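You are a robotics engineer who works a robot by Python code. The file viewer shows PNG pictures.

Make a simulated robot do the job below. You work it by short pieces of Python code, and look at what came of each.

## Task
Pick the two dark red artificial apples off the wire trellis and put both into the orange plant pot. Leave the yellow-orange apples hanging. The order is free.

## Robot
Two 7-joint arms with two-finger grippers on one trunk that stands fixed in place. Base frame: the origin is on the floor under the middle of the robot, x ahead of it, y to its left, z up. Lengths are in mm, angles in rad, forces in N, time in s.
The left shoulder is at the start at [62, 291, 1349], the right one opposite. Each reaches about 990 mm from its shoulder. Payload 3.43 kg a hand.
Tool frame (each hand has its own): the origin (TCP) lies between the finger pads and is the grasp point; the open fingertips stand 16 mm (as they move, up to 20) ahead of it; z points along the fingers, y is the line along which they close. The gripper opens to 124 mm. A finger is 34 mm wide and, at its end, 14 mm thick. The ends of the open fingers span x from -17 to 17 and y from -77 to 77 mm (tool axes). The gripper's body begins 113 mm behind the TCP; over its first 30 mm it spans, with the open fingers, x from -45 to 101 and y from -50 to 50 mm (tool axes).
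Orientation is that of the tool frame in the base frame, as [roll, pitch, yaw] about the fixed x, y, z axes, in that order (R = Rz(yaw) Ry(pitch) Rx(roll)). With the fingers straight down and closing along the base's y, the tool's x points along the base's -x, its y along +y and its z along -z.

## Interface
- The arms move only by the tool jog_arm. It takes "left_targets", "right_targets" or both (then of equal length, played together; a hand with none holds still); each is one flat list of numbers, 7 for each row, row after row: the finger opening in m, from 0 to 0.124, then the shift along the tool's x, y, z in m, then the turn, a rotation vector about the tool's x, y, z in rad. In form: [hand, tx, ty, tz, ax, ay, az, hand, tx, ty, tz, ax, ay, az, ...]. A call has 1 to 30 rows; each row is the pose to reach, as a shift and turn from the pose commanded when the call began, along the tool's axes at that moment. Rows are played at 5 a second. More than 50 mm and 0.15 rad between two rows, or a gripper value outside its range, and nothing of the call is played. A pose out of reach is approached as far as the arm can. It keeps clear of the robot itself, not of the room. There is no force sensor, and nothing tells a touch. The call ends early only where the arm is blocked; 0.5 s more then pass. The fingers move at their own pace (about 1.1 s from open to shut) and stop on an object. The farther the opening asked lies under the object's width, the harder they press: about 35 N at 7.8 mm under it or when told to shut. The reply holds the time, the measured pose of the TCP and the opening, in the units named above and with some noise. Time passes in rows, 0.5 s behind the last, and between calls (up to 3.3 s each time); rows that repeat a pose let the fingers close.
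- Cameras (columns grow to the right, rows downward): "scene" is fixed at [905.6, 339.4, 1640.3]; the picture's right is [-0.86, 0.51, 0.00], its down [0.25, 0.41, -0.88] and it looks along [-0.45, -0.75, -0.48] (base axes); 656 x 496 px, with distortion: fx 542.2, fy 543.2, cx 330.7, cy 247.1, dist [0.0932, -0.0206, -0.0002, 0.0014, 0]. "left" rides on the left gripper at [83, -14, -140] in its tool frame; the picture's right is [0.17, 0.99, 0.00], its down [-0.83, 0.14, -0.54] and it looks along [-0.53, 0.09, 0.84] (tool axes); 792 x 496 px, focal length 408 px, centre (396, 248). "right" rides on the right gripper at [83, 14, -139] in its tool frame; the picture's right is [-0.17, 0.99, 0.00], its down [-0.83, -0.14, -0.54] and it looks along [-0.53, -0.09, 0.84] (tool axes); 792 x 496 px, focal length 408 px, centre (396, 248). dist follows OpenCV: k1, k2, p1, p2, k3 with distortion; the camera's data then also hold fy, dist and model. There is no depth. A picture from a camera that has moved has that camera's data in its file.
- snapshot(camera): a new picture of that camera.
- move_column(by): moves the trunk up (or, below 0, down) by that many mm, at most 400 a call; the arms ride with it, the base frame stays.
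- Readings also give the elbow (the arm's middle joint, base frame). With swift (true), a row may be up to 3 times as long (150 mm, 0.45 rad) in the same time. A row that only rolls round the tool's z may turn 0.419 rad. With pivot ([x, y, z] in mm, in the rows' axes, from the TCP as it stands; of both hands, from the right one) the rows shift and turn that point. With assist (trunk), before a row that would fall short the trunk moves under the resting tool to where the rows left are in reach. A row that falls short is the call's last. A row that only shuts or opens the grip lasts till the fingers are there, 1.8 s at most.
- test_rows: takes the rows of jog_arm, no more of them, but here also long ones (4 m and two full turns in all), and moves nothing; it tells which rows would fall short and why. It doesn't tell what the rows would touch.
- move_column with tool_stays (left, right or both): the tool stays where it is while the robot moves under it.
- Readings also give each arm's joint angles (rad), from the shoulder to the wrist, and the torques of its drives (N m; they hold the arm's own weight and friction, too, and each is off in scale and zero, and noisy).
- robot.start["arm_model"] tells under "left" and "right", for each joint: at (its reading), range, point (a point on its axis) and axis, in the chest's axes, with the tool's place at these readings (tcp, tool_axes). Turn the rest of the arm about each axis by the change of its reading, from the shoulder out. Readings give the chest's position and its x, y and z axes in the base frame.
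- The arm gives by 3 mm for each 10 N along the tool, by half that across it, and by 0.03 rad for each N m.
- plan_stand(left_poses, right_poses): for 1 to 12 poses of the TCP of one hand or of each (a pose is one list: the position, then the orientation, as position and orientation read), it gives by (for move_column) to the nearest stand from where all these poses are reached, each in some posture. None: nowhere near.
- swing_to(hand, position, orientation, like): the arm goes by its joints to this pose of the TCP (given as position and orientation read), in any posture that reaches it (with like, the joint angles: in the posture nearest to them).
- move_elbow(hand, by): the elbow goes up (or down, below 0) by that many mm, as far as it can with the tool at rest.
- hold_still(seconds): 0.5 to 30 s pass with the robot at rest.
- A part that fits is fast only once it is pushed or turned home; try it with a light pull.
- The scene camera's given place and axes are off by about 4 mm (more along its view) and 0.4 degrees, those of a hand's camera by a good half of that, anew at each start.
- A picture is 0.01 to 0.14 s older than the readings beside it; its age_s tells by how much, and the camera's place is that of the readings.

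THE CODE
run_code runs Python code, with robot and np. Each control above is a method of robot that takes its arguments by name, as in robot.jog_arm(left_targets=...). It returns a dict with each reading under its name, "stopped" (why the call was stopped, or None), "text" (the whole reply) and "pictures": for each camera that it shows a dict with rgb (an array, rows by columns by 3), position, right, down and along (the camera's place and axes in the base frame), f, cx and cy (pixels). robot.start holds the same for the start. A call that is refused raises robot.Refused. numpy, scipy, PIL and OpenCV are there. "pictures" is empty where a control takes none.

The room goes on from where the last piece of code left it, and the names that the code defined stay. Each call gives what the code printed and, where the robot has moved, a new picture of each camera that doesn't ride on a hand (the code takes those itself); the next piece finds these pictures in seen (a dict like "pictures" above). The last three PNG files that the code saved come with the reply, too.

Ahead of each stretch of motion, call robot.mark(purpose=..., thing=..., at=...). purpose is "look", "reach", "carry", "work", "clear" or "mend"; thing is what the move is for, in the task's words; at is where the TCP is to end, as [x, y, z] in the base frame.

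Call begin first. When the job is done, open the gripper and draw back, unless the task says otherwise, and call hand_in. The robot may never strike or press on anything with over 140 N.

Request:
begin()

```text
The code runs in /workdir/runs/start0.
time: 0.0
left_position: [354.4, -7.3, 1342.5]
left_orientation: [3.141, -0.001, -3.141]
left_width: 123.9
left_joint angles: [2.808, 0.059, -1.503, 1.789, -1.459, 0.841, -2.904]
left_joint torques: [17.18, 6.63, 5.73, -5.88, 0.15, 0.19, 0.13]
left_elbow: [315.8, 281.5, 1637.3]
right_position: [460.2, -475.6, 1318.4]
right_orientation: [-3.14, 0.001, 3.141]
right_width: 124.0
right_joint angles: [0.124, 2.431, 0.438, 1.773, -1.389, 0.805, 2.168]
right_joint torques: [14.14, 11.44, 6.75, -5.68, -0.17, -0.11, -0.05]
right_elbow: [169.0, -531.5, 1629.5]
trunk travel left (down, up): [-500.0, 91.0]
chest position: [44.0, 0.2, 1356.0]
chest axes: [[0.9226, 0.0002, -0.3857], [-0.0002, 1.0, 0.0], [0.3857, 0.0001, 0.9226]]
at 0 s; pictures: scene
```

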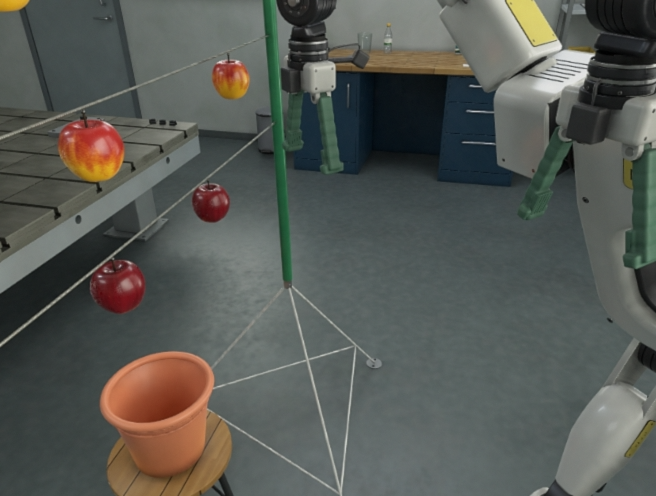

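```python
from PIL import Image
import json
print(robot.start.keys())
print(robot.start['text'] if 'text' in robot.start else '')
print(json.dumps(robot.start['arm_model'],default=str)[:5000])
P={}
for c in ['scene','left','right']:
    r=robot.snapshot(camera=c)
    p=r['pictures'][c]; P[c]=p
    print(c,{k:v for k,v in p.items() if k!='rgb'})
    im=Image.fromarray(p['rgb'])
    if c=='scene': im=im.resize((1312,992),Image.LANCZOS)
    im.save(f'{c}0.png')
```

```text
dict_keys(['stopped', 'text', 'time', 'left_position', 'left_orientation', 'left_width', 'left_joint angles', 'left_joint torques', 'left_elbow', 'right_position', 'right_orientation', 'right_width', 'right_joint angles', 'right_joint torques', 'right_elbow', 'trunk travel left (down, up)', 'chest position', 'chest axes', 'pictures', 'arm_model'])
time: 0.0
left_position: [354.4, -7.3, 1342.5]
left_orientation: [3.141, -0.001, -3.141]
left_width: 123.9
left_joint angles: [2.808, 0.059, -1.503, 1.789, -1.459, 0.841, -2.904]
left_joint torques: [17.18, 6.63, 5.73, -5.88, 0.15, 0.19, 0.13]
left_elbow: [315.8, 281.5, 1637.3]
right_position: [460.2, -475.6, 1318.4]
right_orientation: [-3.14, 0.001, 3.141]
right_width: 124.0
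right_joint angles: [0.124, 2.431, 0.438, 1.773, -1.389, 0.805, 2.168]
right_joint torques: [14.14, 11.44, 6.75, -5.68, -0.17, -0.11, -0.05]
right_elbow: [169.0, -531.5, 1629.5]
trunk travel left (down, up): [-500.0, 91.0]
chest position: [44.0, 0.2, 1356.0]
chest axes: [[0.9226, 0.0002, -0.3857], [-0.0002, 1.0, 0.0], [0.3857, 0.0001, 0.9226]]
{"left": {"at": [2.80754, 0.05952, -1.50343, 1.78861, -1.45997, 0.84142, -2.90353], "range": [[-1.15192, 2.96706], [-0.40143, 2.56563], [-2.56563, 2.56563], [0.03491, 2.51327], [-1.46608, 1.46608], [-2.00713, 2.00713], [-3.00197, 3.00197]], "point": [[20.0, 216.1, 0.0], [20.0, 291.0, 0.0], [57.8, 297.8, 108.9], [144.5, 281.9, 365.4], [123.2, 5.9, 360.5], [197.5, -8.2, 333.5], [218.7, -8.2, 282.8]], "axis": [[0.0, -1.0, 0.0], [-0.9447, 0.0, 0.3279], [-0.3273, -0.0595, -0.943], [0.9439, -0.0672, -0.3234], [-0.31, 0.1571, -0.9377], [0.2175, 0.9718, 0.0909], [-0.3857, 0.0, 0.9226]], "slides": [false, false, false, false, false, false, false], "tcp": [292.0, -8.2, 107.5], "tool_axes": [[-0.9226, -0.0001, -0.3857], [-0.0001, 1.0, -0.0001], [0.3857, 0.0, -0.9226]]}, "right": {"at": [0.12357, 2.43212, 0.4379, 1.77325, -1.38946, 0.80425, 2.16857], "range": [[-1.15192, 2.96706], [-0.40143, 2.56563], [-2.56563, 2.56563], [0.03491, 2.51327], [-1.46608, 1.46608], [-2.00713, 2.00713], [-3.00197, 3.00197]], "point": [[20.0, -216.0, 0.0], [20.0, -291.0, 0.0], [9.2, -366.2, 86.9], [11.8, -531.3, 302.1], [252.5, -427.1, 390.5], [304.0, -474.9, 351.7], [325.2, -474.9, 301.0]], "axis": [[0.0, -1.0, 0.0], [-0.9924, 0.0, -0.1232], [-0.0935, -0.6515, 0.7529], [-0.4935, 0.6871, 0.5332], [0.0822, -0.5735, 0.8151], [0.7627, 0.5627, 0.319], [0.3858, 0.0001, -0.9226]], "slides": [false, false, false, false, false, false, false], "tcp": [398.5, -474.9, 125.7],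 "tool_axes": [[-0.9226, 0.0001, -0.3858], [0.0, 1.0, 0.0001], [0.3858, 0.0001, -0.9226]]}}
scene {'position': array([ 905.6,  339.4, 1640.3]), 'right': array([-0.8597,  0.5108,  0.    ]), 'down': array([ 0.2465,  0.4148, -0.8759]), 'along': array([-0.4474, -0.753 , -0.4825]), 'f': 542.2, 'cx': 330.7, 'cy': 247.1, 'fy': 543.2, 'dist': array([ 0.0932, -0.0206, -0.0002,  0.0014,  0.    ]), 'model': 'radial', 'age_s': 0.102}
left {'position': array([ 271.6,  -21. , 1480.8]), 'right': array([-1.662e-01,  9.861e-01, -1.000e-04]), 'down': array([0.8313, 0.1401, 0.5378]), 'along': array([ 0.5303,  0.0893, -0.8431]), 'f': 408.3, 'cx': 396.0, 'cy': 248.0, 'age_s': 0.101}
right {'position': array([ 377.5, -461.7, 1458.3]), 'right': array([1.656e-01, 9.862e-01, 4.000e-04]), 'down': array([ 0.8306, -0.1397,  0.5391]), 'along': array([ 0.5316, -0.0889, -0.8422]), 'f': 408.3, 'cx': 396.0, 'cy': 248.0, 'age_s': 0.126}
at 0 s; pictures: scene0.png, left0.png, right0.png
```

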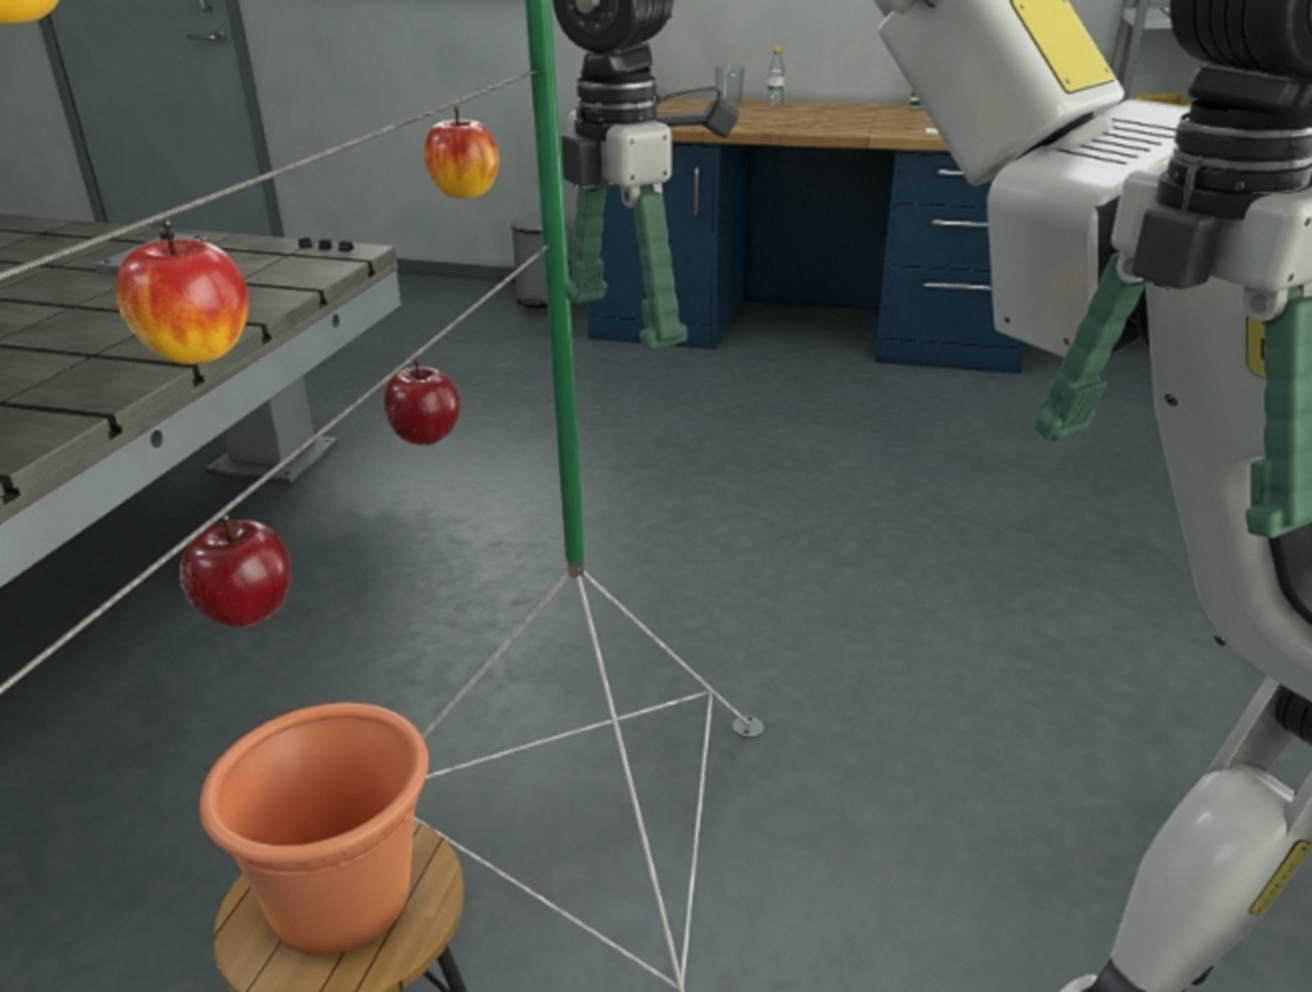

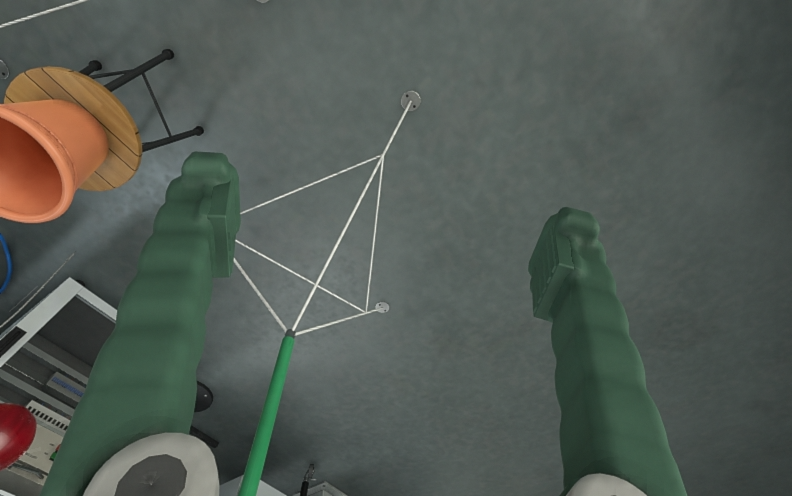

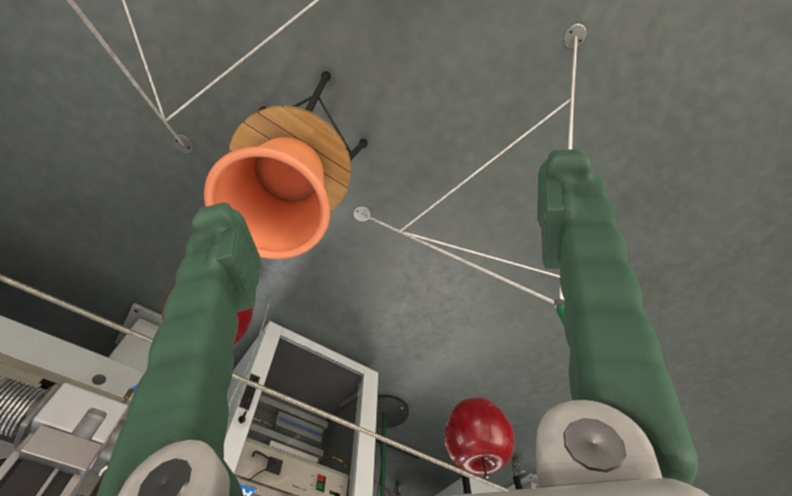

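```python
import cv2
def ray(p,u,v):
    f=p['f']; fy=p.get('fy',f)
    if 'dist' in p and p['dist'] is not None:
        K=np.array([[f,0,p['cx']],[0,fy,p['cy']],[0,0,1]])
        x,y=cv2.undistortPoints(np.array([[[u,v]]],float),K,np.array(p['dist'],float))[0,0]
    else: x,y=(u-p['cx'])/f,(v-p['cy'])/fy
    d=np.array(p['along'])+x*np.array(p['right'])+y*np.array(p['down'])
    return np.array(p['position'],float),d/np.linalg.norm(d)
def proj(p,X):
    X=np.atleast_2d(np.array(X,float))-np.array(p['position'])
    c=np.stack([X@p['right'],X@p['down'],X@p['along']],1)
    f=p['f']; fy=p.get('fy',f)
    K=np.array([[f,0,p['cx']],[0,fy,p['cy']],[0,0,1]])
    d=np.array(p['dist'],float) if 'dist' in p else np.zeros(5)
    return cv2.projectPoints(c,np.zeros(3),np.zeros(3),K,d)[0][:,0]
def tri(rays):
    A=np.zeros((3,3));b=np.zeros(3)
    for o,d in rays:
        M=np.eye(3)-np.outer(d,d);A+=M;b+=M@o
    X=np.linalg.solve(A,b)
    return X,[round(float(np.linalg.norm(np.cross(X-o,d))),1) for o,d in rays]
def crop(p,box,s,name):
    im=Image.fromarray(p['rgb']).crop(box)
    im=im.resize((im.width*s,im.height*s),Image.BICUBIC); im.save(name)
np.set_printoptions(precision=3,suppress=True,linewidth=150)
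print('pole R/L',tri([ray(P['left'],290,333),ray(P['right'],560,303)]))
for nm,s in [('near',(118,286)),('far',(211,202))]:
    for nm2,r_ in [('rightbig',(479,436)),('rightleft',(207,310))]:
        print(nm,nm2,tri([ray(P['scene'],*s),ray(P['right'],*r_)]))
    print(nm,'left',tri([ray(P['scene'],*s),ray(P['left'],3,435)]))
print('pot',tri([ray(P['scene'],158,392),ray(P['right'],267,202),ray(P['left'],10,162)]))
crop(P['scene'],(40,20,340,340),4,'a.png')
crop(P['right'],(130,80,530,496),3,'b.png')
```

```text
pole R/L (array([1091.203, -171.404,  681.396]), [2.4, 2.4])
near rightbig (array([ 823.454, -439.753, 1179.425]), [0.6, 0.6])
near rightleft (array([ 779.525, -853.74 ,  934.018]), [1.4, 1.4])
near left (array([ 823.669, -433.417, 1177.843]), [5.1, 5.1])
far rightbig (array([ 661.346, -447.802, 1280.944]), [0.5, 0.5])
far rightleft (array([ 591.963, -670.839, 1178.863]), [0.9, 0.9])
far left (array([ 683.639, -340.01 , 1288.622]), [38.7, 38.7])
pot (array([ 742.398, -824.996,  604.445]), [2.9, 0.5, 3.3])
at 0 s; pictures: a.png, b.png
```

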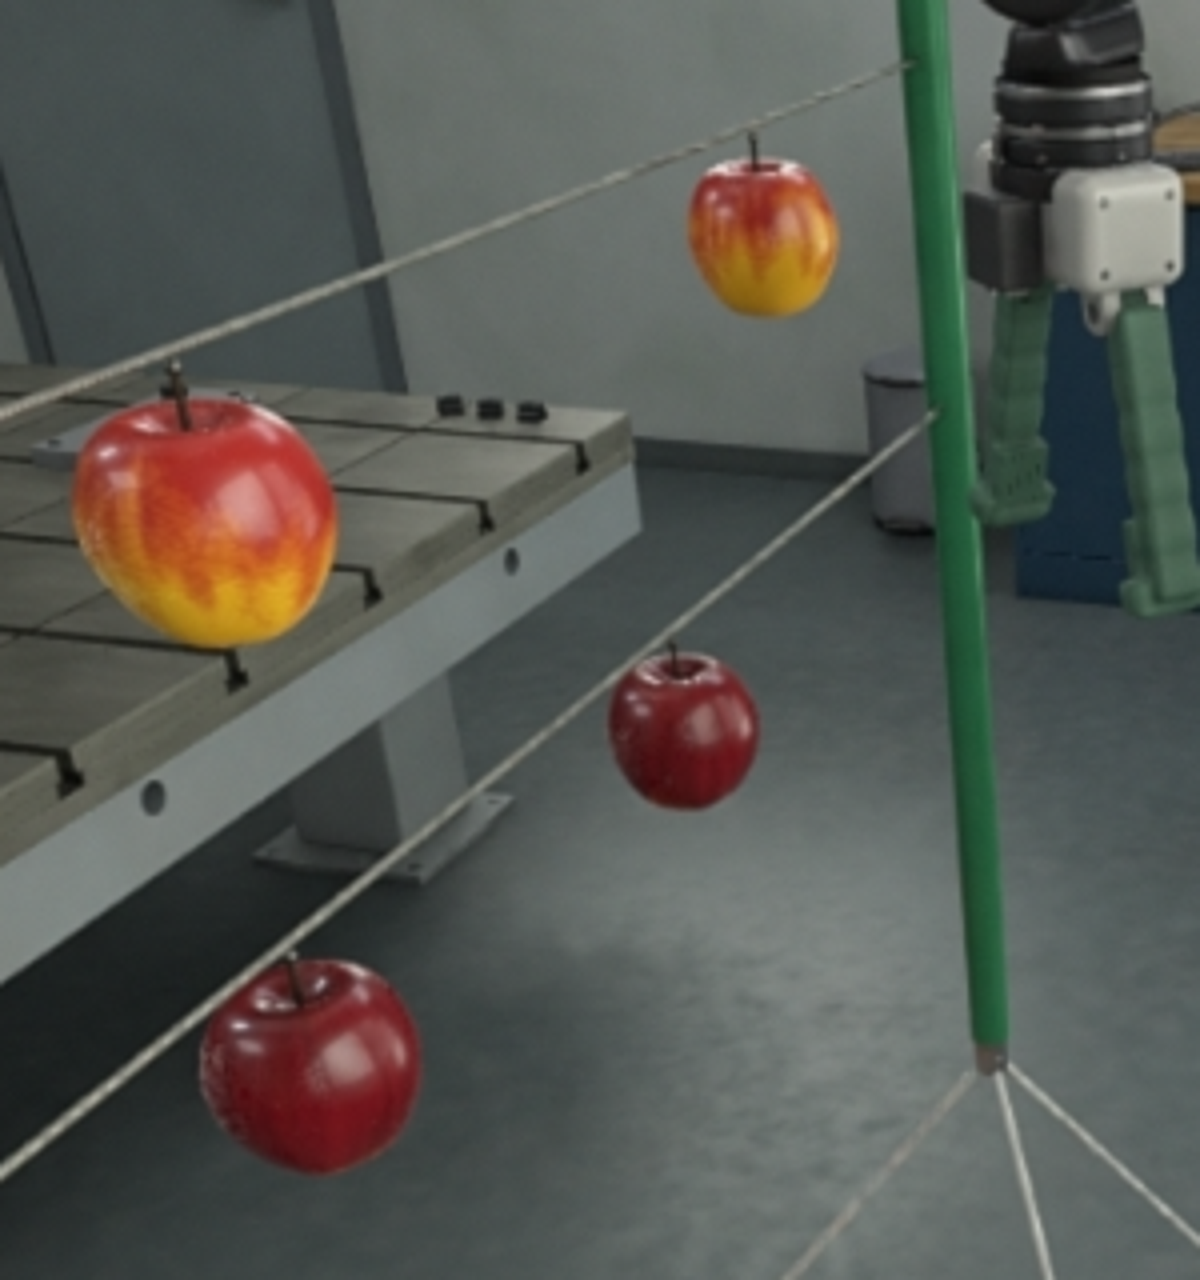

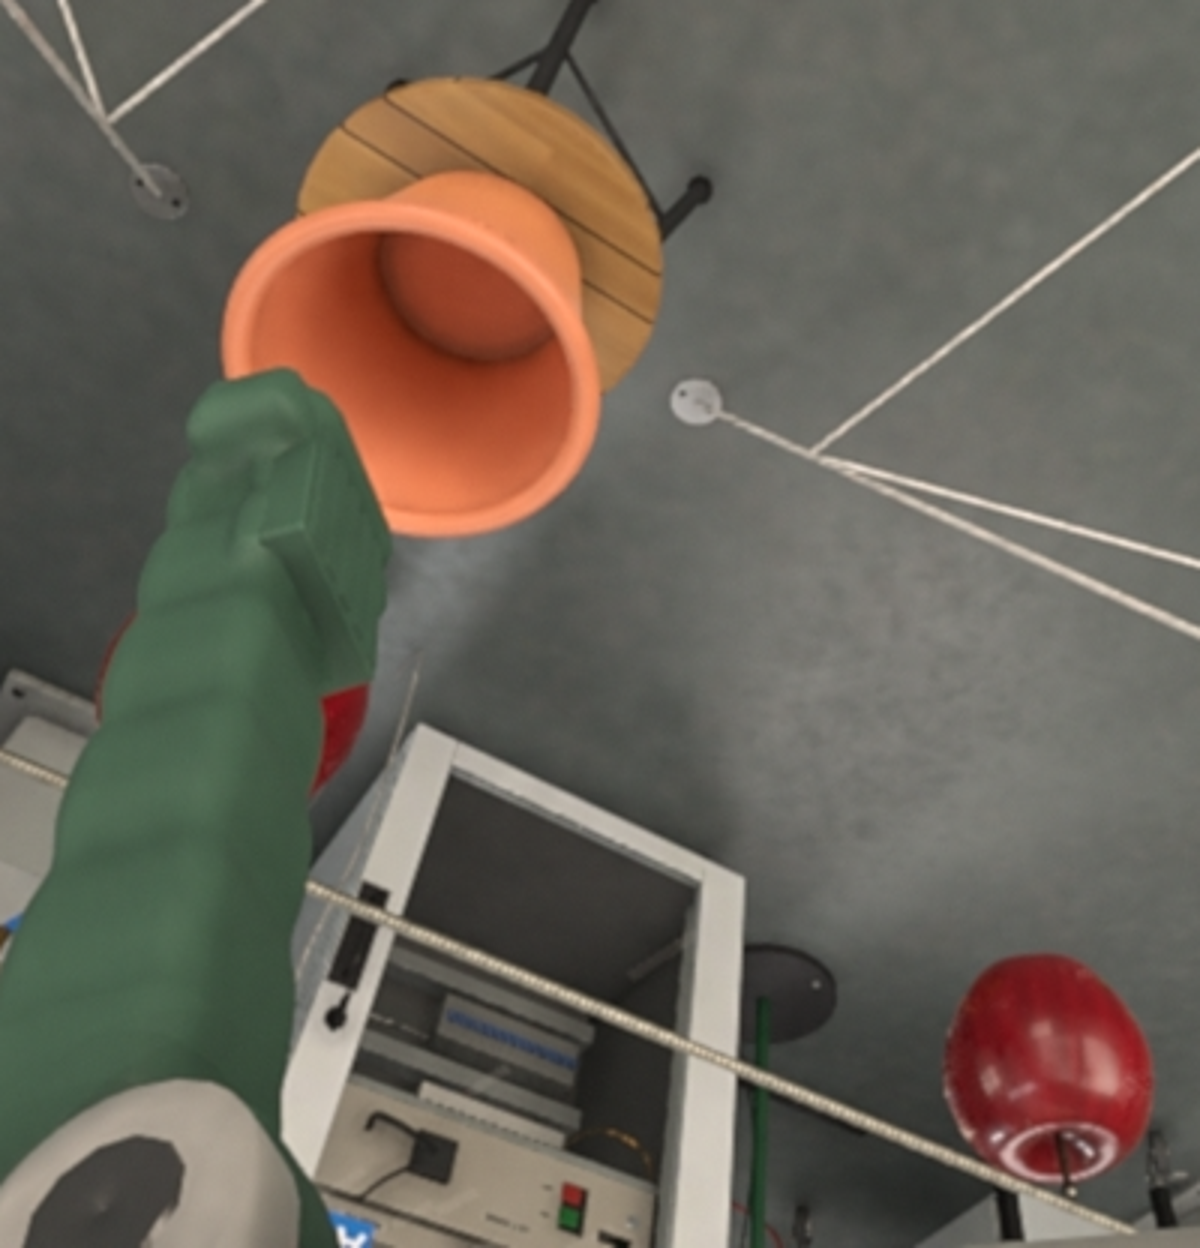

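```python
from scipy.optimize import least_squares
from scipy.spatial.transform import Rotation as Rot
crop(P['scene'],(80,335,260,496),6,'a.png')
crop(P['right'],(190,60,380,275),5,'b.png')
crop(P['left'],(0,40,220,240),5,'c.png')
def onplane(p,u,v,n,d):
    o,r=ray(p,u,v); return o+r*(d-o@n)/(r@n)
N=np.array([1,-1,0])/np.sqrt(2); D=1263/np.sqrt(2)
for nm,uv in dict(pole_bot=(287,285),wlo_pole=(274,123),wup_pole=(268,36),y1=(231,79),y2=(91,149),y3=(8,-15),wlo0=(0,346),wup0=(0,138),stem_near=(113,259),stem_far=(208,181)).items():
    print(nm,onplane(P['scene'],*uv,N,D))
for uv in [(0,278),(150,340),(234,376),(370,432),(505,489)]:
    print('wire R',onplane(P['right'],*uv,N,D))
```

```text
pole_bot [ 283.42  -979.58   703.383]
wlo_pole [ 312.734 -950.266 1234.232]
wup_pole [ 318.639 -944.361 1445.939]
y1 [ 484.777 -778.223 1393.97 ]
y2 [ 817.537 -445.463 1395.352]
y3 [ 863.673 -399.327 1594.092]
wlo0 [ 973.043 -289.957 1231.962]
wup0 [ 913.733 -349.267 1451.157]
stem_near [ 822.235 -440.765 1226.991]
stem_far [ 594.13  -668.87  1226.873]
wire R [ 500.571 -762.429 1229.552]
wire R [ 574.212 -688.788 1229.176]
wire R [ 623.686 -639.314 1230.056]
wire R [ 719.346 -543.654 1229.498]
wire R [ 841.289 -421.711 1230.385]
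at 0 s; pictures: a.png, b.png, c.png
```

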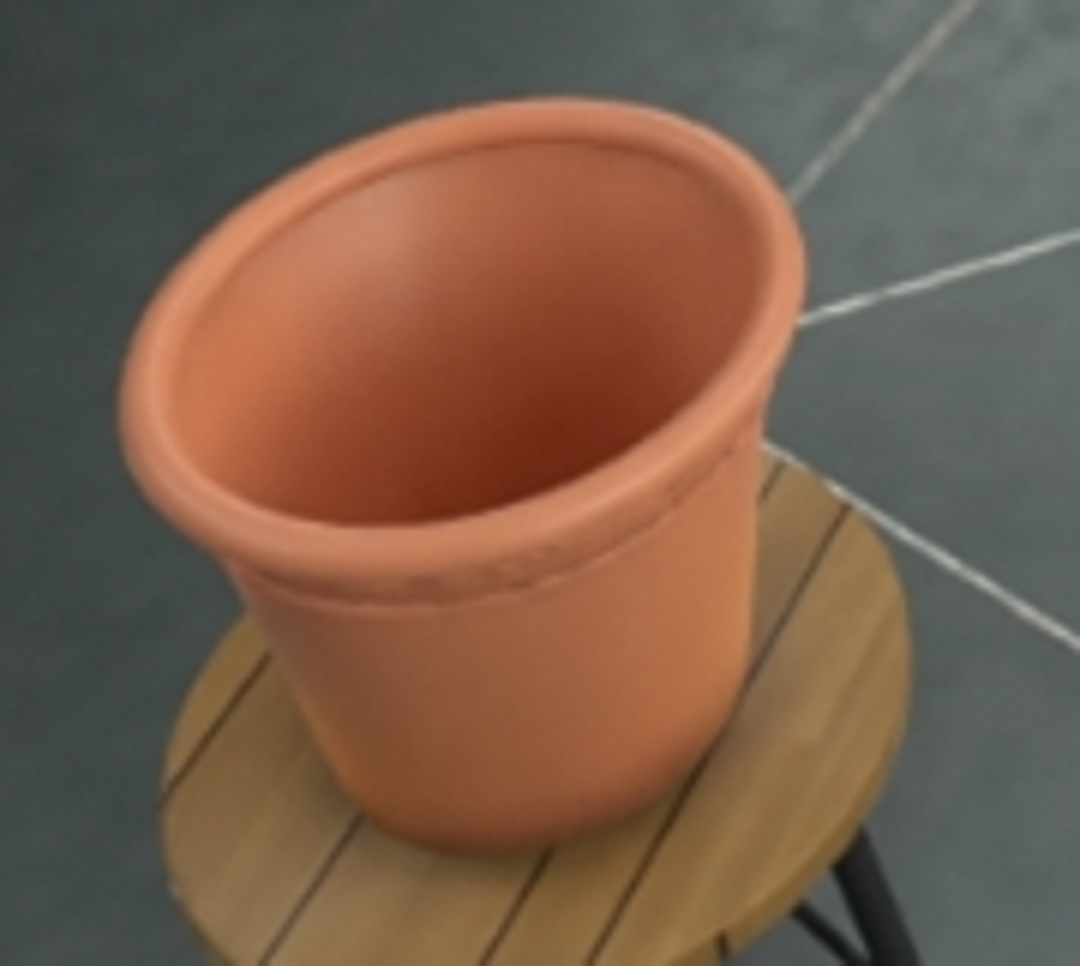

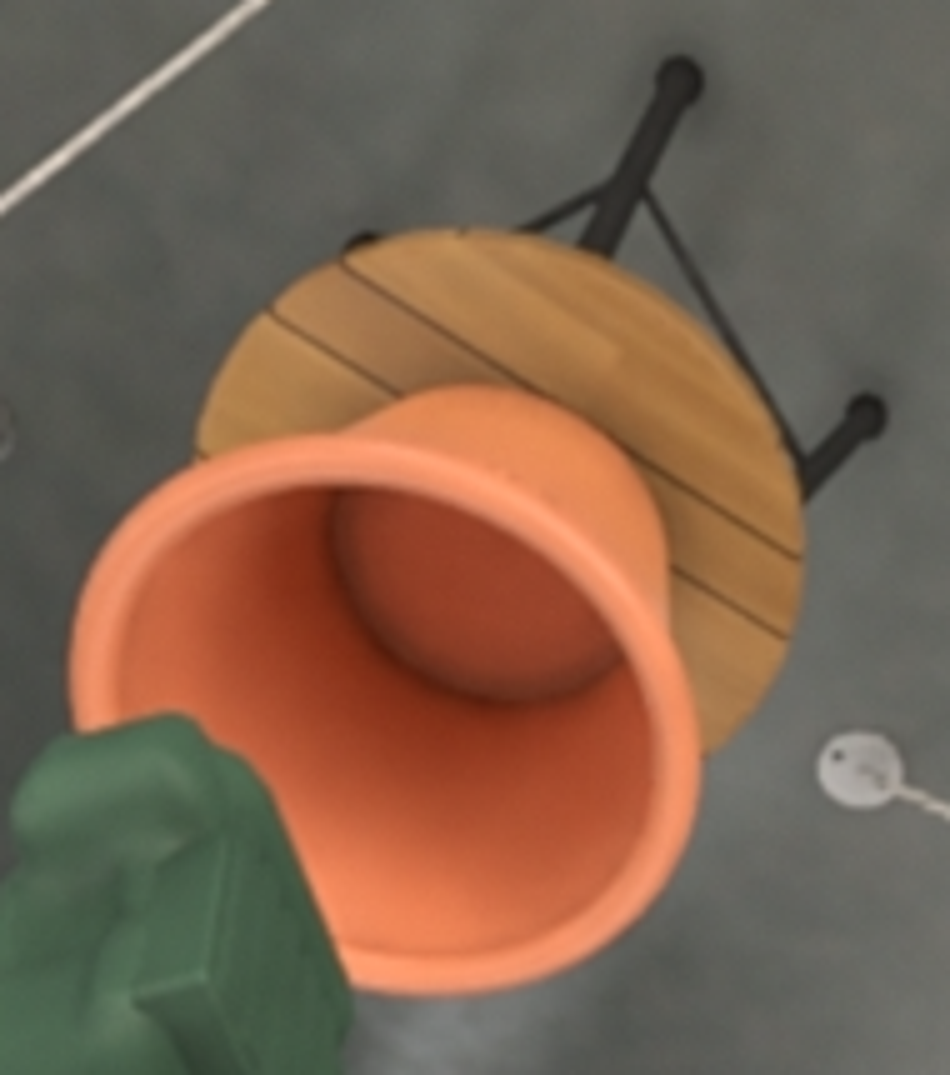

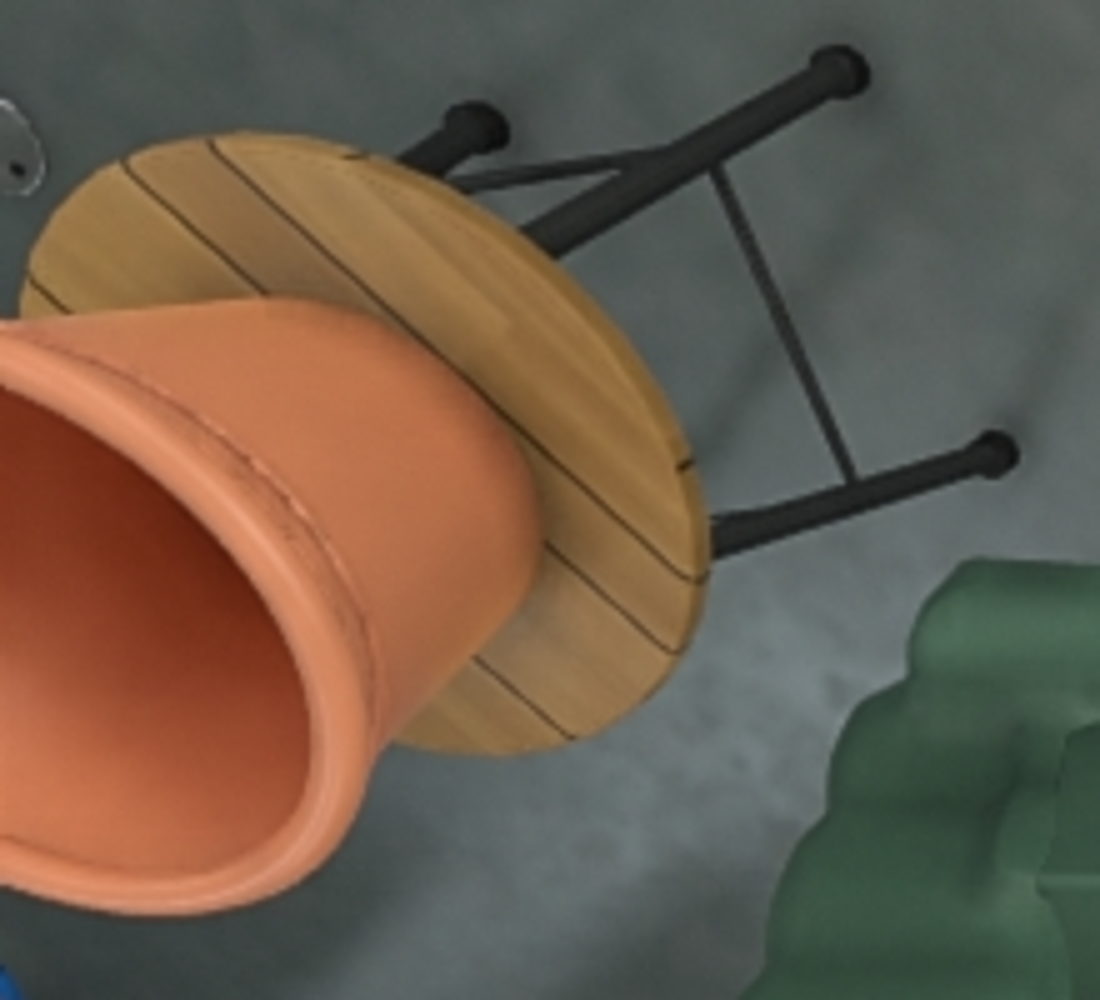

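```python
def cv(pts,box,s): return [((x+.5)/s+box[0]-.5,(y+.5)/s+box[1]-.5) for x,y in pts]
bs,br,bl=(80,335),(190,60),(0,40)
def fitcircle(obs,x0,fixxy=None):
    def res(x):
        out=[]
        c=x[:2] if fixxy is None else fixxy
        for cam,pts in obs:
            for u,v in pts:
                X=onplane(P[cam],u,v,np.array([0,0,1.]),x[2])
                out.append(np.linalg.norm(X[:2]-c)-x[3])
        return out
    s=least_squares(res,x0); return s.x,np.round(s.fun,1)
outer=[('scene',cv([(120,410),(160,310),(250,200),(400,125),(560,96),(700,125),(780,190),(806,270)],bs,6)),
       ('right',cv([(70,670),(100,545),(200,462),(330,435),(698,770),(660,880),(560,965),(440,995)],br,5)),
       ('left',cv([(0,885),(170,915),(300,880),(365,790)],bl,5))]
inner=[('scene',cv([(170,400),(220,285),(370,180),(560,140),(700,175),(760,260),(700,395),(560,485),(380,526),(230,490)],bs,6)),
       ('right',cv([(118,680),(160,555),(330,485),(500,530),(620,640),(655,760),(600,885),(450,953)],br,5)),
       ('left',cv([(0,385),(150,480),(270,610),(310,740),(270,840),(170,875)],bl,5))]
o,r=fitcircle(outer,[742,-825,604,130]);print('outer',o,r)
i,r=fitcircle(inner,[742,-825,604,130]);print('inner',i,r)
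stool=[('scene',cv([(162,810),(200,690),(245,615),(800,465),(880,550),(912,670),(880,790)],bs,6)),
       ('right',cv([(197,450),(270,310),(345,257),(470,230),(620,265),(740,370),(800,560),(785,640)],br,5)),
       ('left',cv([(22,290),(120,160),(210,138),(345,157),(680,470),(695,580),(675,655),(575,738),(480,755)],bl,5))]
s,r=fitcircle(stool,[742,-825,400,150]);print('stool',s,r)
floor=[('right',cv([(332,520),(350,600),(420,670),(520,702),(600,680)],br,5))]
f,r=fitcircle(floor,[742,-825,420,70],fixxy=i[:2]);print('floor',f,r)
base=[('scene',cv([(360,815),(430,848),(520,855),(620,830),(700,770)],bs,6)),('right',cv([(400,400),(480,385),(560,405),(640,460)],br,5)),('left',cv([(380,318),(470,390),(530,470),(540,540)],bl,5))]
f,r=fitcircle(base,[742,-825,420,70]);print('base',f,r)
# apples
def sph(cam,pts,c0):
    out=[]
    for u,v in pts:
        o_,d=ray(P[cam],u,v); out.append(np.linalg.norm(np.cross(c0-o_,d)))
    return np.round(out,1)
A1=np.array([823.4,-439.7,1179.4]);A2=np.array([592,-670.8,1178.9])
print(sph('scene',cv([(200,1070),(422,1060),(320,1174),(330,959)],(40,20),4),A1))
print(sph('scene',cv([(608,725),(760,725),(688,810),(690,651)],(40,20),4),A2))
print(sph('right',cv([(944,1075),(1153,1085),(1040,953),(1060,1182)],(130,80),3),A1))
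print(sph('right',cv([(97,700),(368,690),(315,790),(135,615)],(130,80),3),A2))
```

```text
outer [ 740.191 -815.17   634.361  139.512] [ 1.  -5.   0.5  0.6  2.3 -0.4 -1.2  0.4 -0.1  1.2 -0.6 -1.6 -1.3 -2.2 -1.1  2.2  0.8 -0.8  1.2  4.4]
inner [ 741.808 -816.641  630.064  117.905] [ 2.4 -1.2 -4.2 -2.5  1.4  4.1  0.7 -2.9 -1.6  0.4  1.8  2.3 -1.1 -2.4  0.1  1.1 -0.8  0.6  1.3 -2.6 -0.3  0.4  2.1  0.8]
stool [ 738.864 -814.715  397.794  164.248] [ 1.6 -1.4  1.1  1.9 -2.   1.8  6.3  0.4 -3.9 -3.5 -1.7  1.1 -0.4 -2.7 -2.4  2.3  0.5  0.1  0.1  0.9 -0.1 -0.3 -1.1  1.3]
floor [ 742.    5117.587  411.927   89.098] [-1.3  0.2 -1.   1.2  0.9]
base [ 740.542 -814.282  403.285   89.238] [ 1.9 -2.  -1.2  2.9  3.5  0.7 -2.5 -3.2  2.4  2.7 -2.7 -0.3 -2.4]
[39.4 38.4 41.1 41.6]
[39.  37.1 40.7 40.8]
[39.7 38.9 42.3 37.5]
[34.8 39.  38.3 35.3]
at 0 s; pictures: none, as the robot has not moved
```

```python
POT=np.array([741.,-815.5])
def toolR(az,el,roll=0):
    # fingers point to azimuth az, el = angle below horizontal; roll 0: tool x (camera side) below/toward robot
    az,el,roll=np.radians([az,el,roll])
    z=np.array([np.cos(az)*np.cos(el),np.sin(az)*np.cos(el),-np.sin(el)])
    y=np.array([-np.sin(az),np.cos(az),0]); x=np.cross(y,z)
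    return np.stack([x,y,z],1)@Rot.from_rotvec([0,0,roll]).as_matrix()
def rpy(R): return Rot.from_matrix(R).as_euler('xyz')
def pose(p,R): return [float(v) for v in list(p)+list(rpy(R))]
print(toolR(0,90))
def ps(poses):
    try:
        r=robot.plan_stand(right_poses=poses); return r['text'].replace('\n',' | ')
    except robot.Refused as e: return 'REF '+str(e)
for z in [700,600,520,460]:
    for el in [90,75,60,45]:
        print(z,el,ps([pose([*POT,z],toolR(-42,el))]))
for A in (A1,A2):
    print(ps([pose(A,toolR(-45,0))]))
```

```text
[[-1.  0.  0.]
 [ 0.  1.  0.]
 [-0.  0. -1.]]
700 90 by: None
700 75 by: None
700 60 by: -500.0
700 45 by: -500.0
600 90 by: None
600 75 by: -500.0
600 60 by: -500.0
600 45 by: -500.0
520 90 by: None
520 75 by: None
520 60 by: -500.0
520 45 by: -500.0
460 90 by: None
460 75 by: None
460 60 by: -500.0
460 45 by: -500.0
code5:20: UserWarning: Gimbal lock detected. Setting third angle to zero since it is not possible to uniquely determine all angles.
  print(ps([pose(A,toolR(-45,0))]))
by: -100.0
by: 0.0
at 0 s; pictures: scene
```

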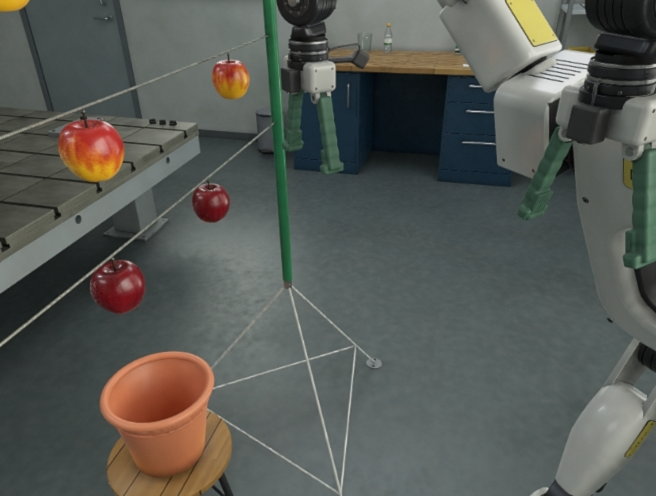

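```python
import warnings; warnings.filterwarnings('ignore')
AM=robot.start['arm_model']
def fk(q,hand='right',chest=None,allpts=False):
    m=AM[hand]; R=np.eye(3); t=np.zeros(3); pts=[]
    for k in range(7):
        a=np.array(m['axis'][k]); a=a/np.linalg.norm(a); p=np.array(m['point'][k])
        pts.append(R@p+t)
        Rk=Rot.from_rotvec(a*(q[k]-m['at'][k])).as_matrix()
        t=R@(p-Rk@p)+t; R=R@Rk
    p=R@np.array(m['tcp'])+t; Rt=R@np.array(m['tool_axes']).T
    if chest is not None:
        cp,cR=chest; p=cR@p+cp; Rt=cR@Rt; pts=[cR@x+cp for x in pts]
    return (p,Rt,np.array(pts)) if allpts else (p,Rt)
def chest_of(r): return np.array(r['chest position'],float),np.array(r['chest axes'],float).T
st=robot.start
print(fk(st['right_joint angles'],chest=chest_of(st),allpts=True))
import time
t0=time.time()
def byof(poses):
    try:
        return robot.plan_stand(right_poses=poses)['by']
    except robot.Refused as e: return 'REF '+str(e)
for roll in (0,180):
  for z in [680,620,560,500,460]:
    print(roll,z,[(el,byof([pose([*POT,z],toolR(-45,el,roll))])) for el in [85,80,75,70,65,60]],round(time.time()-t0))
```

```text
(array([ 460.261, -474.479, 1318.318]), array([[-1.   , -0.001,  0.001],
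       [-0.001,  1.   ,  0.002],
       [-0.001,  0.002, -1.   ]]), array([[  62.495, -215.796, 1348.286],
       [  62.51 , -290.796, 1348.286],
       [  86.02 , -366.088, 1432.554],
       [ 171.319, -531.402, 1629.956],
       [ 427.512, -427.234, 1618.967],
       [ 460.119, -474.955, 1563.273],
       [ 460.151, -474.848, 1508.321]]))
0 680 [(85, None), (80, None), (75, None), (70, -500.0), (65, -500.0), (60, -500.0)] 1
0 620 [(85, None), (80, None), (75, -500.0), (70, -500.0), (65, -500.0), (60, -500.0)] 1
0 560 [(85, None), (80, None), (75, None), (70, -500.0), (65, -500.0), (60, -500.0)] 2
0 500 [(85, None), (80, None), (75, None), (70, -500.0), (65, -500.0), (60, -500.0)] 3
0 460 [(85, None), (80, None), (75, None), (70, -500.0), (65, -500.0), (60, -500.0)] 3
180 680 [(85, None), (80, None), (75, None), (70, -500.0), (65, -500.0), (60, -500.0)] 4
180 620 [(85, None), (80, None), (75, -500.0), (70, -500.0), (65, -500.0), (60, -500.0)] 5
180 560 [(85, None), (80, None), (75, None), (70, -500.0), (65, -500.0), (60, -500.0)] 5
180 500 [(85, None), (80, None), (75, None), (70, -500.0), (65, -500.0), (60, -500.0)] 6
180 460 [(85, None), (80, None), (75, None), (70, -500.0), (65, -500.0), (60, -500.0)] 7
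at 0 s; pictures: scene
```

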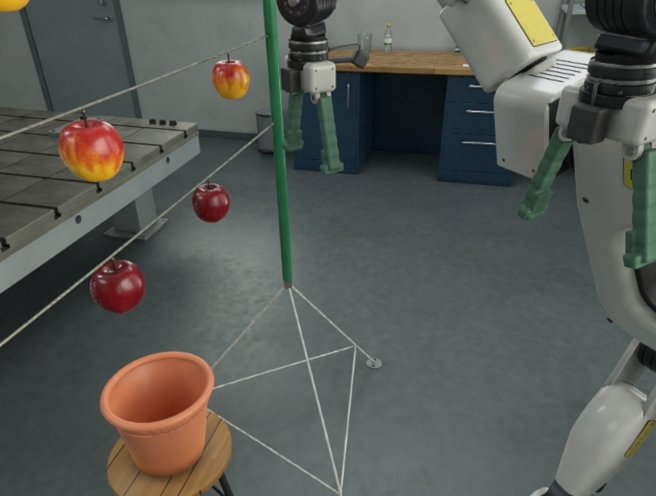

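```python
def ik(p,R,q0,chest,hand='right',w=0.02,qref=None):
    rg=np.array(AM[hand]['range']); qref=np.array(q0 if qref is None else qref)
    def res(q):
        pp,RR=fk(q,hand,chest)
        return np.r_[(pp-p)/100,Rot.from_matrix(RR@R.T).as_rotvec()*2,w*(q-qref)]
    s=least_squares(res,np.clip(q0,rg[:,0]+.021,rg[:,1]-.021),bounds=(rg[:,0]+.02,rg[:,1]-.02))
    return s.x,np.linalg.norm(s.fun[:3])*100,np.linalg.norm(s.fun[3:6])/2
# boundary of reach along rays with the tool pointing along the ray
B=[]
c0=np.array([200,-291,850.])
for az,el in [(-45,20),(-45,45),(-10,20),(-80,20),(-10,50),(-80,50),(-45,65),(-110,30)]:
    R=toolR(az,el,180); lo,hi=700,1300
    for _ in range(7):
        m=(lo+hi)/2
        if byof([pose(c0+R[:,2]*m,R)]) is not None: lo=m
        else: hi=m
    B.append(c0+R[:,2]*lo); print(az,el,lo,byof([pose(c0+R[:,2]*lo,R)]))
B=np.array(B)
s=least_squares(lambda x:np.linalg.norm(B-x[:3],axis=1)-x[3],[200,-291,850,980]);print(s.x,s.fun)
deep=pose([*POT,500],toolR(-45,68,180))
for A in (A1,A2):
    for el in (10,-10,-25):
        print(el,byof([pose(A,toolR(-45,el,180)),deep]),byof([pose(A-130*toolR(-45,el)[:,2],toolR(-45,el,180)),deep]))
```

```text
-45 20 934.375 -500.0
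-45 45 934.375 -500.0
-10 20 929.6875 -500.0
-80 20 943.75 -500.0
-10 50 934.375 -500.0
-80 50 943.75 -500.0
-45 65 939.0625 -500.0
-110 30 953.125 -500.0
[ 177.689 -287.055  857.074  953.746] [ 0.583 -1.118 -0.348 -0.039  0.698  0.649 -0.237 -0.187]
10 -500.0 None
-10 -500.0 None
-25 -500.0 -500.0
10 -500.0 -500.0
-10 -500.0 -500.0
-25 -500.0 None
at 0 s; pictures: scene
```

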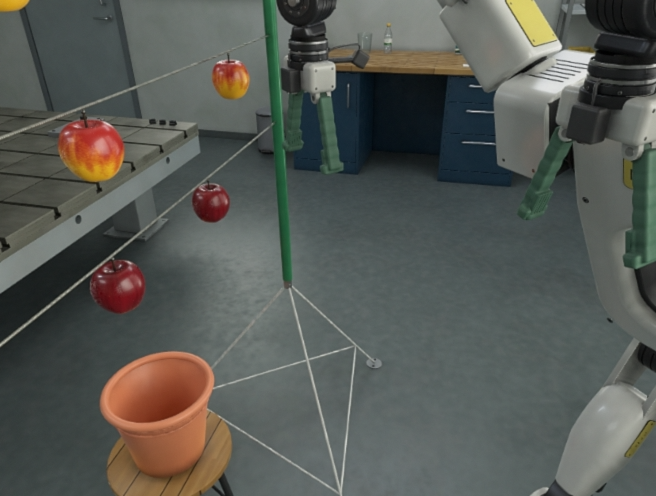

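```python
from scipy.spatial.transform import Slerp
q0=np.array(st['right_joint angles']); ch0=chest_of(st)
def cur(r,h='right'): return np.array(r[h+'_position'],float),Rot.from_euler('xyz',r[h+'_orientation']).as_matrix()
def mkrows(p0,R0,way):
    rows=[]
    for g,p,R in way:
        rows+= [g/1000]+list(R0.T@(np.array(p)-p0)/1000)+list(Rot.from_matrix(R0.T@R).as_rotvec())
    return [float(v) for v in rows]
def sm(s): return s*s*(3-2*s)
def first_path(A,az,el,sign,n=28,back=150):
    p1=A-back*toolR(az,el)[:,2]; p0=np.array(st['right_position'],float)
    way=[]
    for k in range(1,n+1):
        s=k/n
        way.append((124,p0+(p1-p0)*s,toolR(az*s,90+(el-90)*s,sign*180*s)))
    return way
def sim(way,q,chest,verbose=3):
    for k,(g,p,R) in enumerate(way):
        q,e,er=ik(p,R,q,chest)
        if verbose and (k%verbose==0 or k==len(way)-1): print(k,np.round(q,2),round(e,1),round(er,3),'elbow',np.round(fk(q,chest=chest,allpts=True)[2][3]))
    return q
p0,R0=cur(st)
for nm,A,az,el in [('A1',A1,-30,5),('A2',A2,-45,5)]:
    for sign in (1,-1):
        way=first_path(A,az,el,sign,n=26)+[(124,A-b*toolR(az,el)[:,2],toolR(az,el,180)) for b in (100,50,0)]
        print(nm,sign); sim(way,q0,ch0,7)
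        try: print(robot.test_rows(right_targets=mkrows(p0,R0,way))['text'])
        except robot.Refused as e: print('REF',e)
```

```text
A1 1
0 [ 0.13  2.39  0.47  1.81 -1.36  0.74  2.37] 0.0 0.0 elbow [ 167. -543. 1621.]
7 [-0.22  2.05  1.02  1.74 -1.45  0.39  2.98] 41.1 0.384 elbow [ 193. -620. 1501.]
14 [-1.13  2.    2.05  1.31 -1.45  0.24  2.98] 109.8 0.986 elbow [ 249. -628. 1371.]
21 [-1.13  2.51  2.55  0.05 -1.45  0.    2.98] 172.0 1.179 elbow [ 382. -503. 1389.]
28 [-1.13  2.55  2.55  0.05 -1.12  0.07  2.98] 123.8 1.244 elbow [ 390. -492. 1389.]
right hand would fall short: row 5, 6, 7, 8, 9, 10, 11, 12, 13, 14, 15, 16, 17, 18, 19, 20, 21, 22, 23, 24, 25, 26, 27, 28, 29 (row 5: joint 5, 7 at its end (1 is at the shoulder); short by 6.0 mm and 0.07 rad; another posture of the arm reaches the last pose; with assist the robot looks for a place from which the rows are in reach)
A1 -1
0 [ 0.14  2.4   0.45  1.81 -1.34  0.75  2.13] 0.0 0.0 elbow [ 165. -540. 1625.]
7 [ 0.15  2.3   0.49  2.1  -1.07  0.26  1.76] 0.0 0.0 elbow [ 155. -569. 1600.]
14 [-0.05  2.45  0.48  2.27 -0.93 -0.39  1.34] 0.0 0.0 elbow [ 221. -525. 1611.]
21 [-0.6   2.55  0.83  2.17 -1.45 -0.98  0.98] 6.4 0.067 elbow [ 354. -487. 1509.]
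28 [-0.95  2.55  0.9   1.53 -0.65 -1.25 -0.38] 0.0 0.0 elbow [ 391. -486. 1404.]
right hand would fall short: row 21, 22, 23, 24, 25, 26, 27, 28 (row 21: joint 2, 5 at its end (1 is at the shoulder); short by 6.0 mm and 0.07 rad; another posture of the arm reaches the last pose; with assist the robot looks for a place from which the rows are in reach)
A2 1
0 [ 0.15  2.37  0.46  1.82 -1.38  0.73  2.36] 0.0 0.0 elbow [ 159. -548. 1619.]
7 [ 0.33  1.9   0.51  1.9  -1.45  0.4   2.98] 39.8 0.365 elbow [ 100. -650. 1486.]
14 [-1.13  1.77  1.28  2.49  1.45 -1.99  2.06] 29.6 0.174 elbow [ 168. -662. 1344.]
21 [-1.13  1.68  1.09  2.49  1.45 -1.68  2.98] 29.1 0.166 elbow [ 135. -670. 1337.]
28 [-1.13  1.88  1.23  2.01  1.45 -1.86  2.98] 71.2 0.643 elbow [ 208. -648. 1344.]
right hand would fall short: row 5, 6, 7, 8, 9, 10, 11, 12, 13, 14, 15, 16, 17, 18, 19, 20, 21, 22, 23, 24, 25, 26, 27, 28 (row 5: joint 5, 7 at its end (1 is at the shoulder); short by 2.0 mm and 0.07 rad; another posture of the arm reaches the last pose; with assist the robot looks for a place from which the rows are in reach)
A2 -1
0 [ 0.16  2.38  0.44  1.83 -1.36  0.74  2.12] 0.0 0.0 elbow [ 158. -545. 1622.]
7 [ 0.41  2.12  0.34  2.19 -1.24  0.25  1.7 ] 0.0 0.0 elbow [  89. -614. 1559.]
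14 [ 0.46  2.29 -0.03  2.49 -0.91 -0.4   1.23] 1.1 0.005 elbow [  78. -581. 1602.]
21 [-0.27  2.55  0.17  2.49 -1.45 -1.01  1.45] 27.5 0.061 elbow [ 286. -502. 1582.]
28 [-0.61  2.55  0.11  1.98 -1.42 -1.24  1.02] 0.0 0.0 elbow [ 351. -504. 1492.]
right hand would fall short: row 16, 17, 18, 19, 20, 21, 22, 23, 24, 25, 26, 27, 28 (row 16: joint 4 at its end (1 is at the shoulder); short by 4.0 mm and 0.087 rad; another posture of the arm reaches the last pose; with assist the robot looks for a place from which the rows are in reach)
at 0 s; pictures: scene
```

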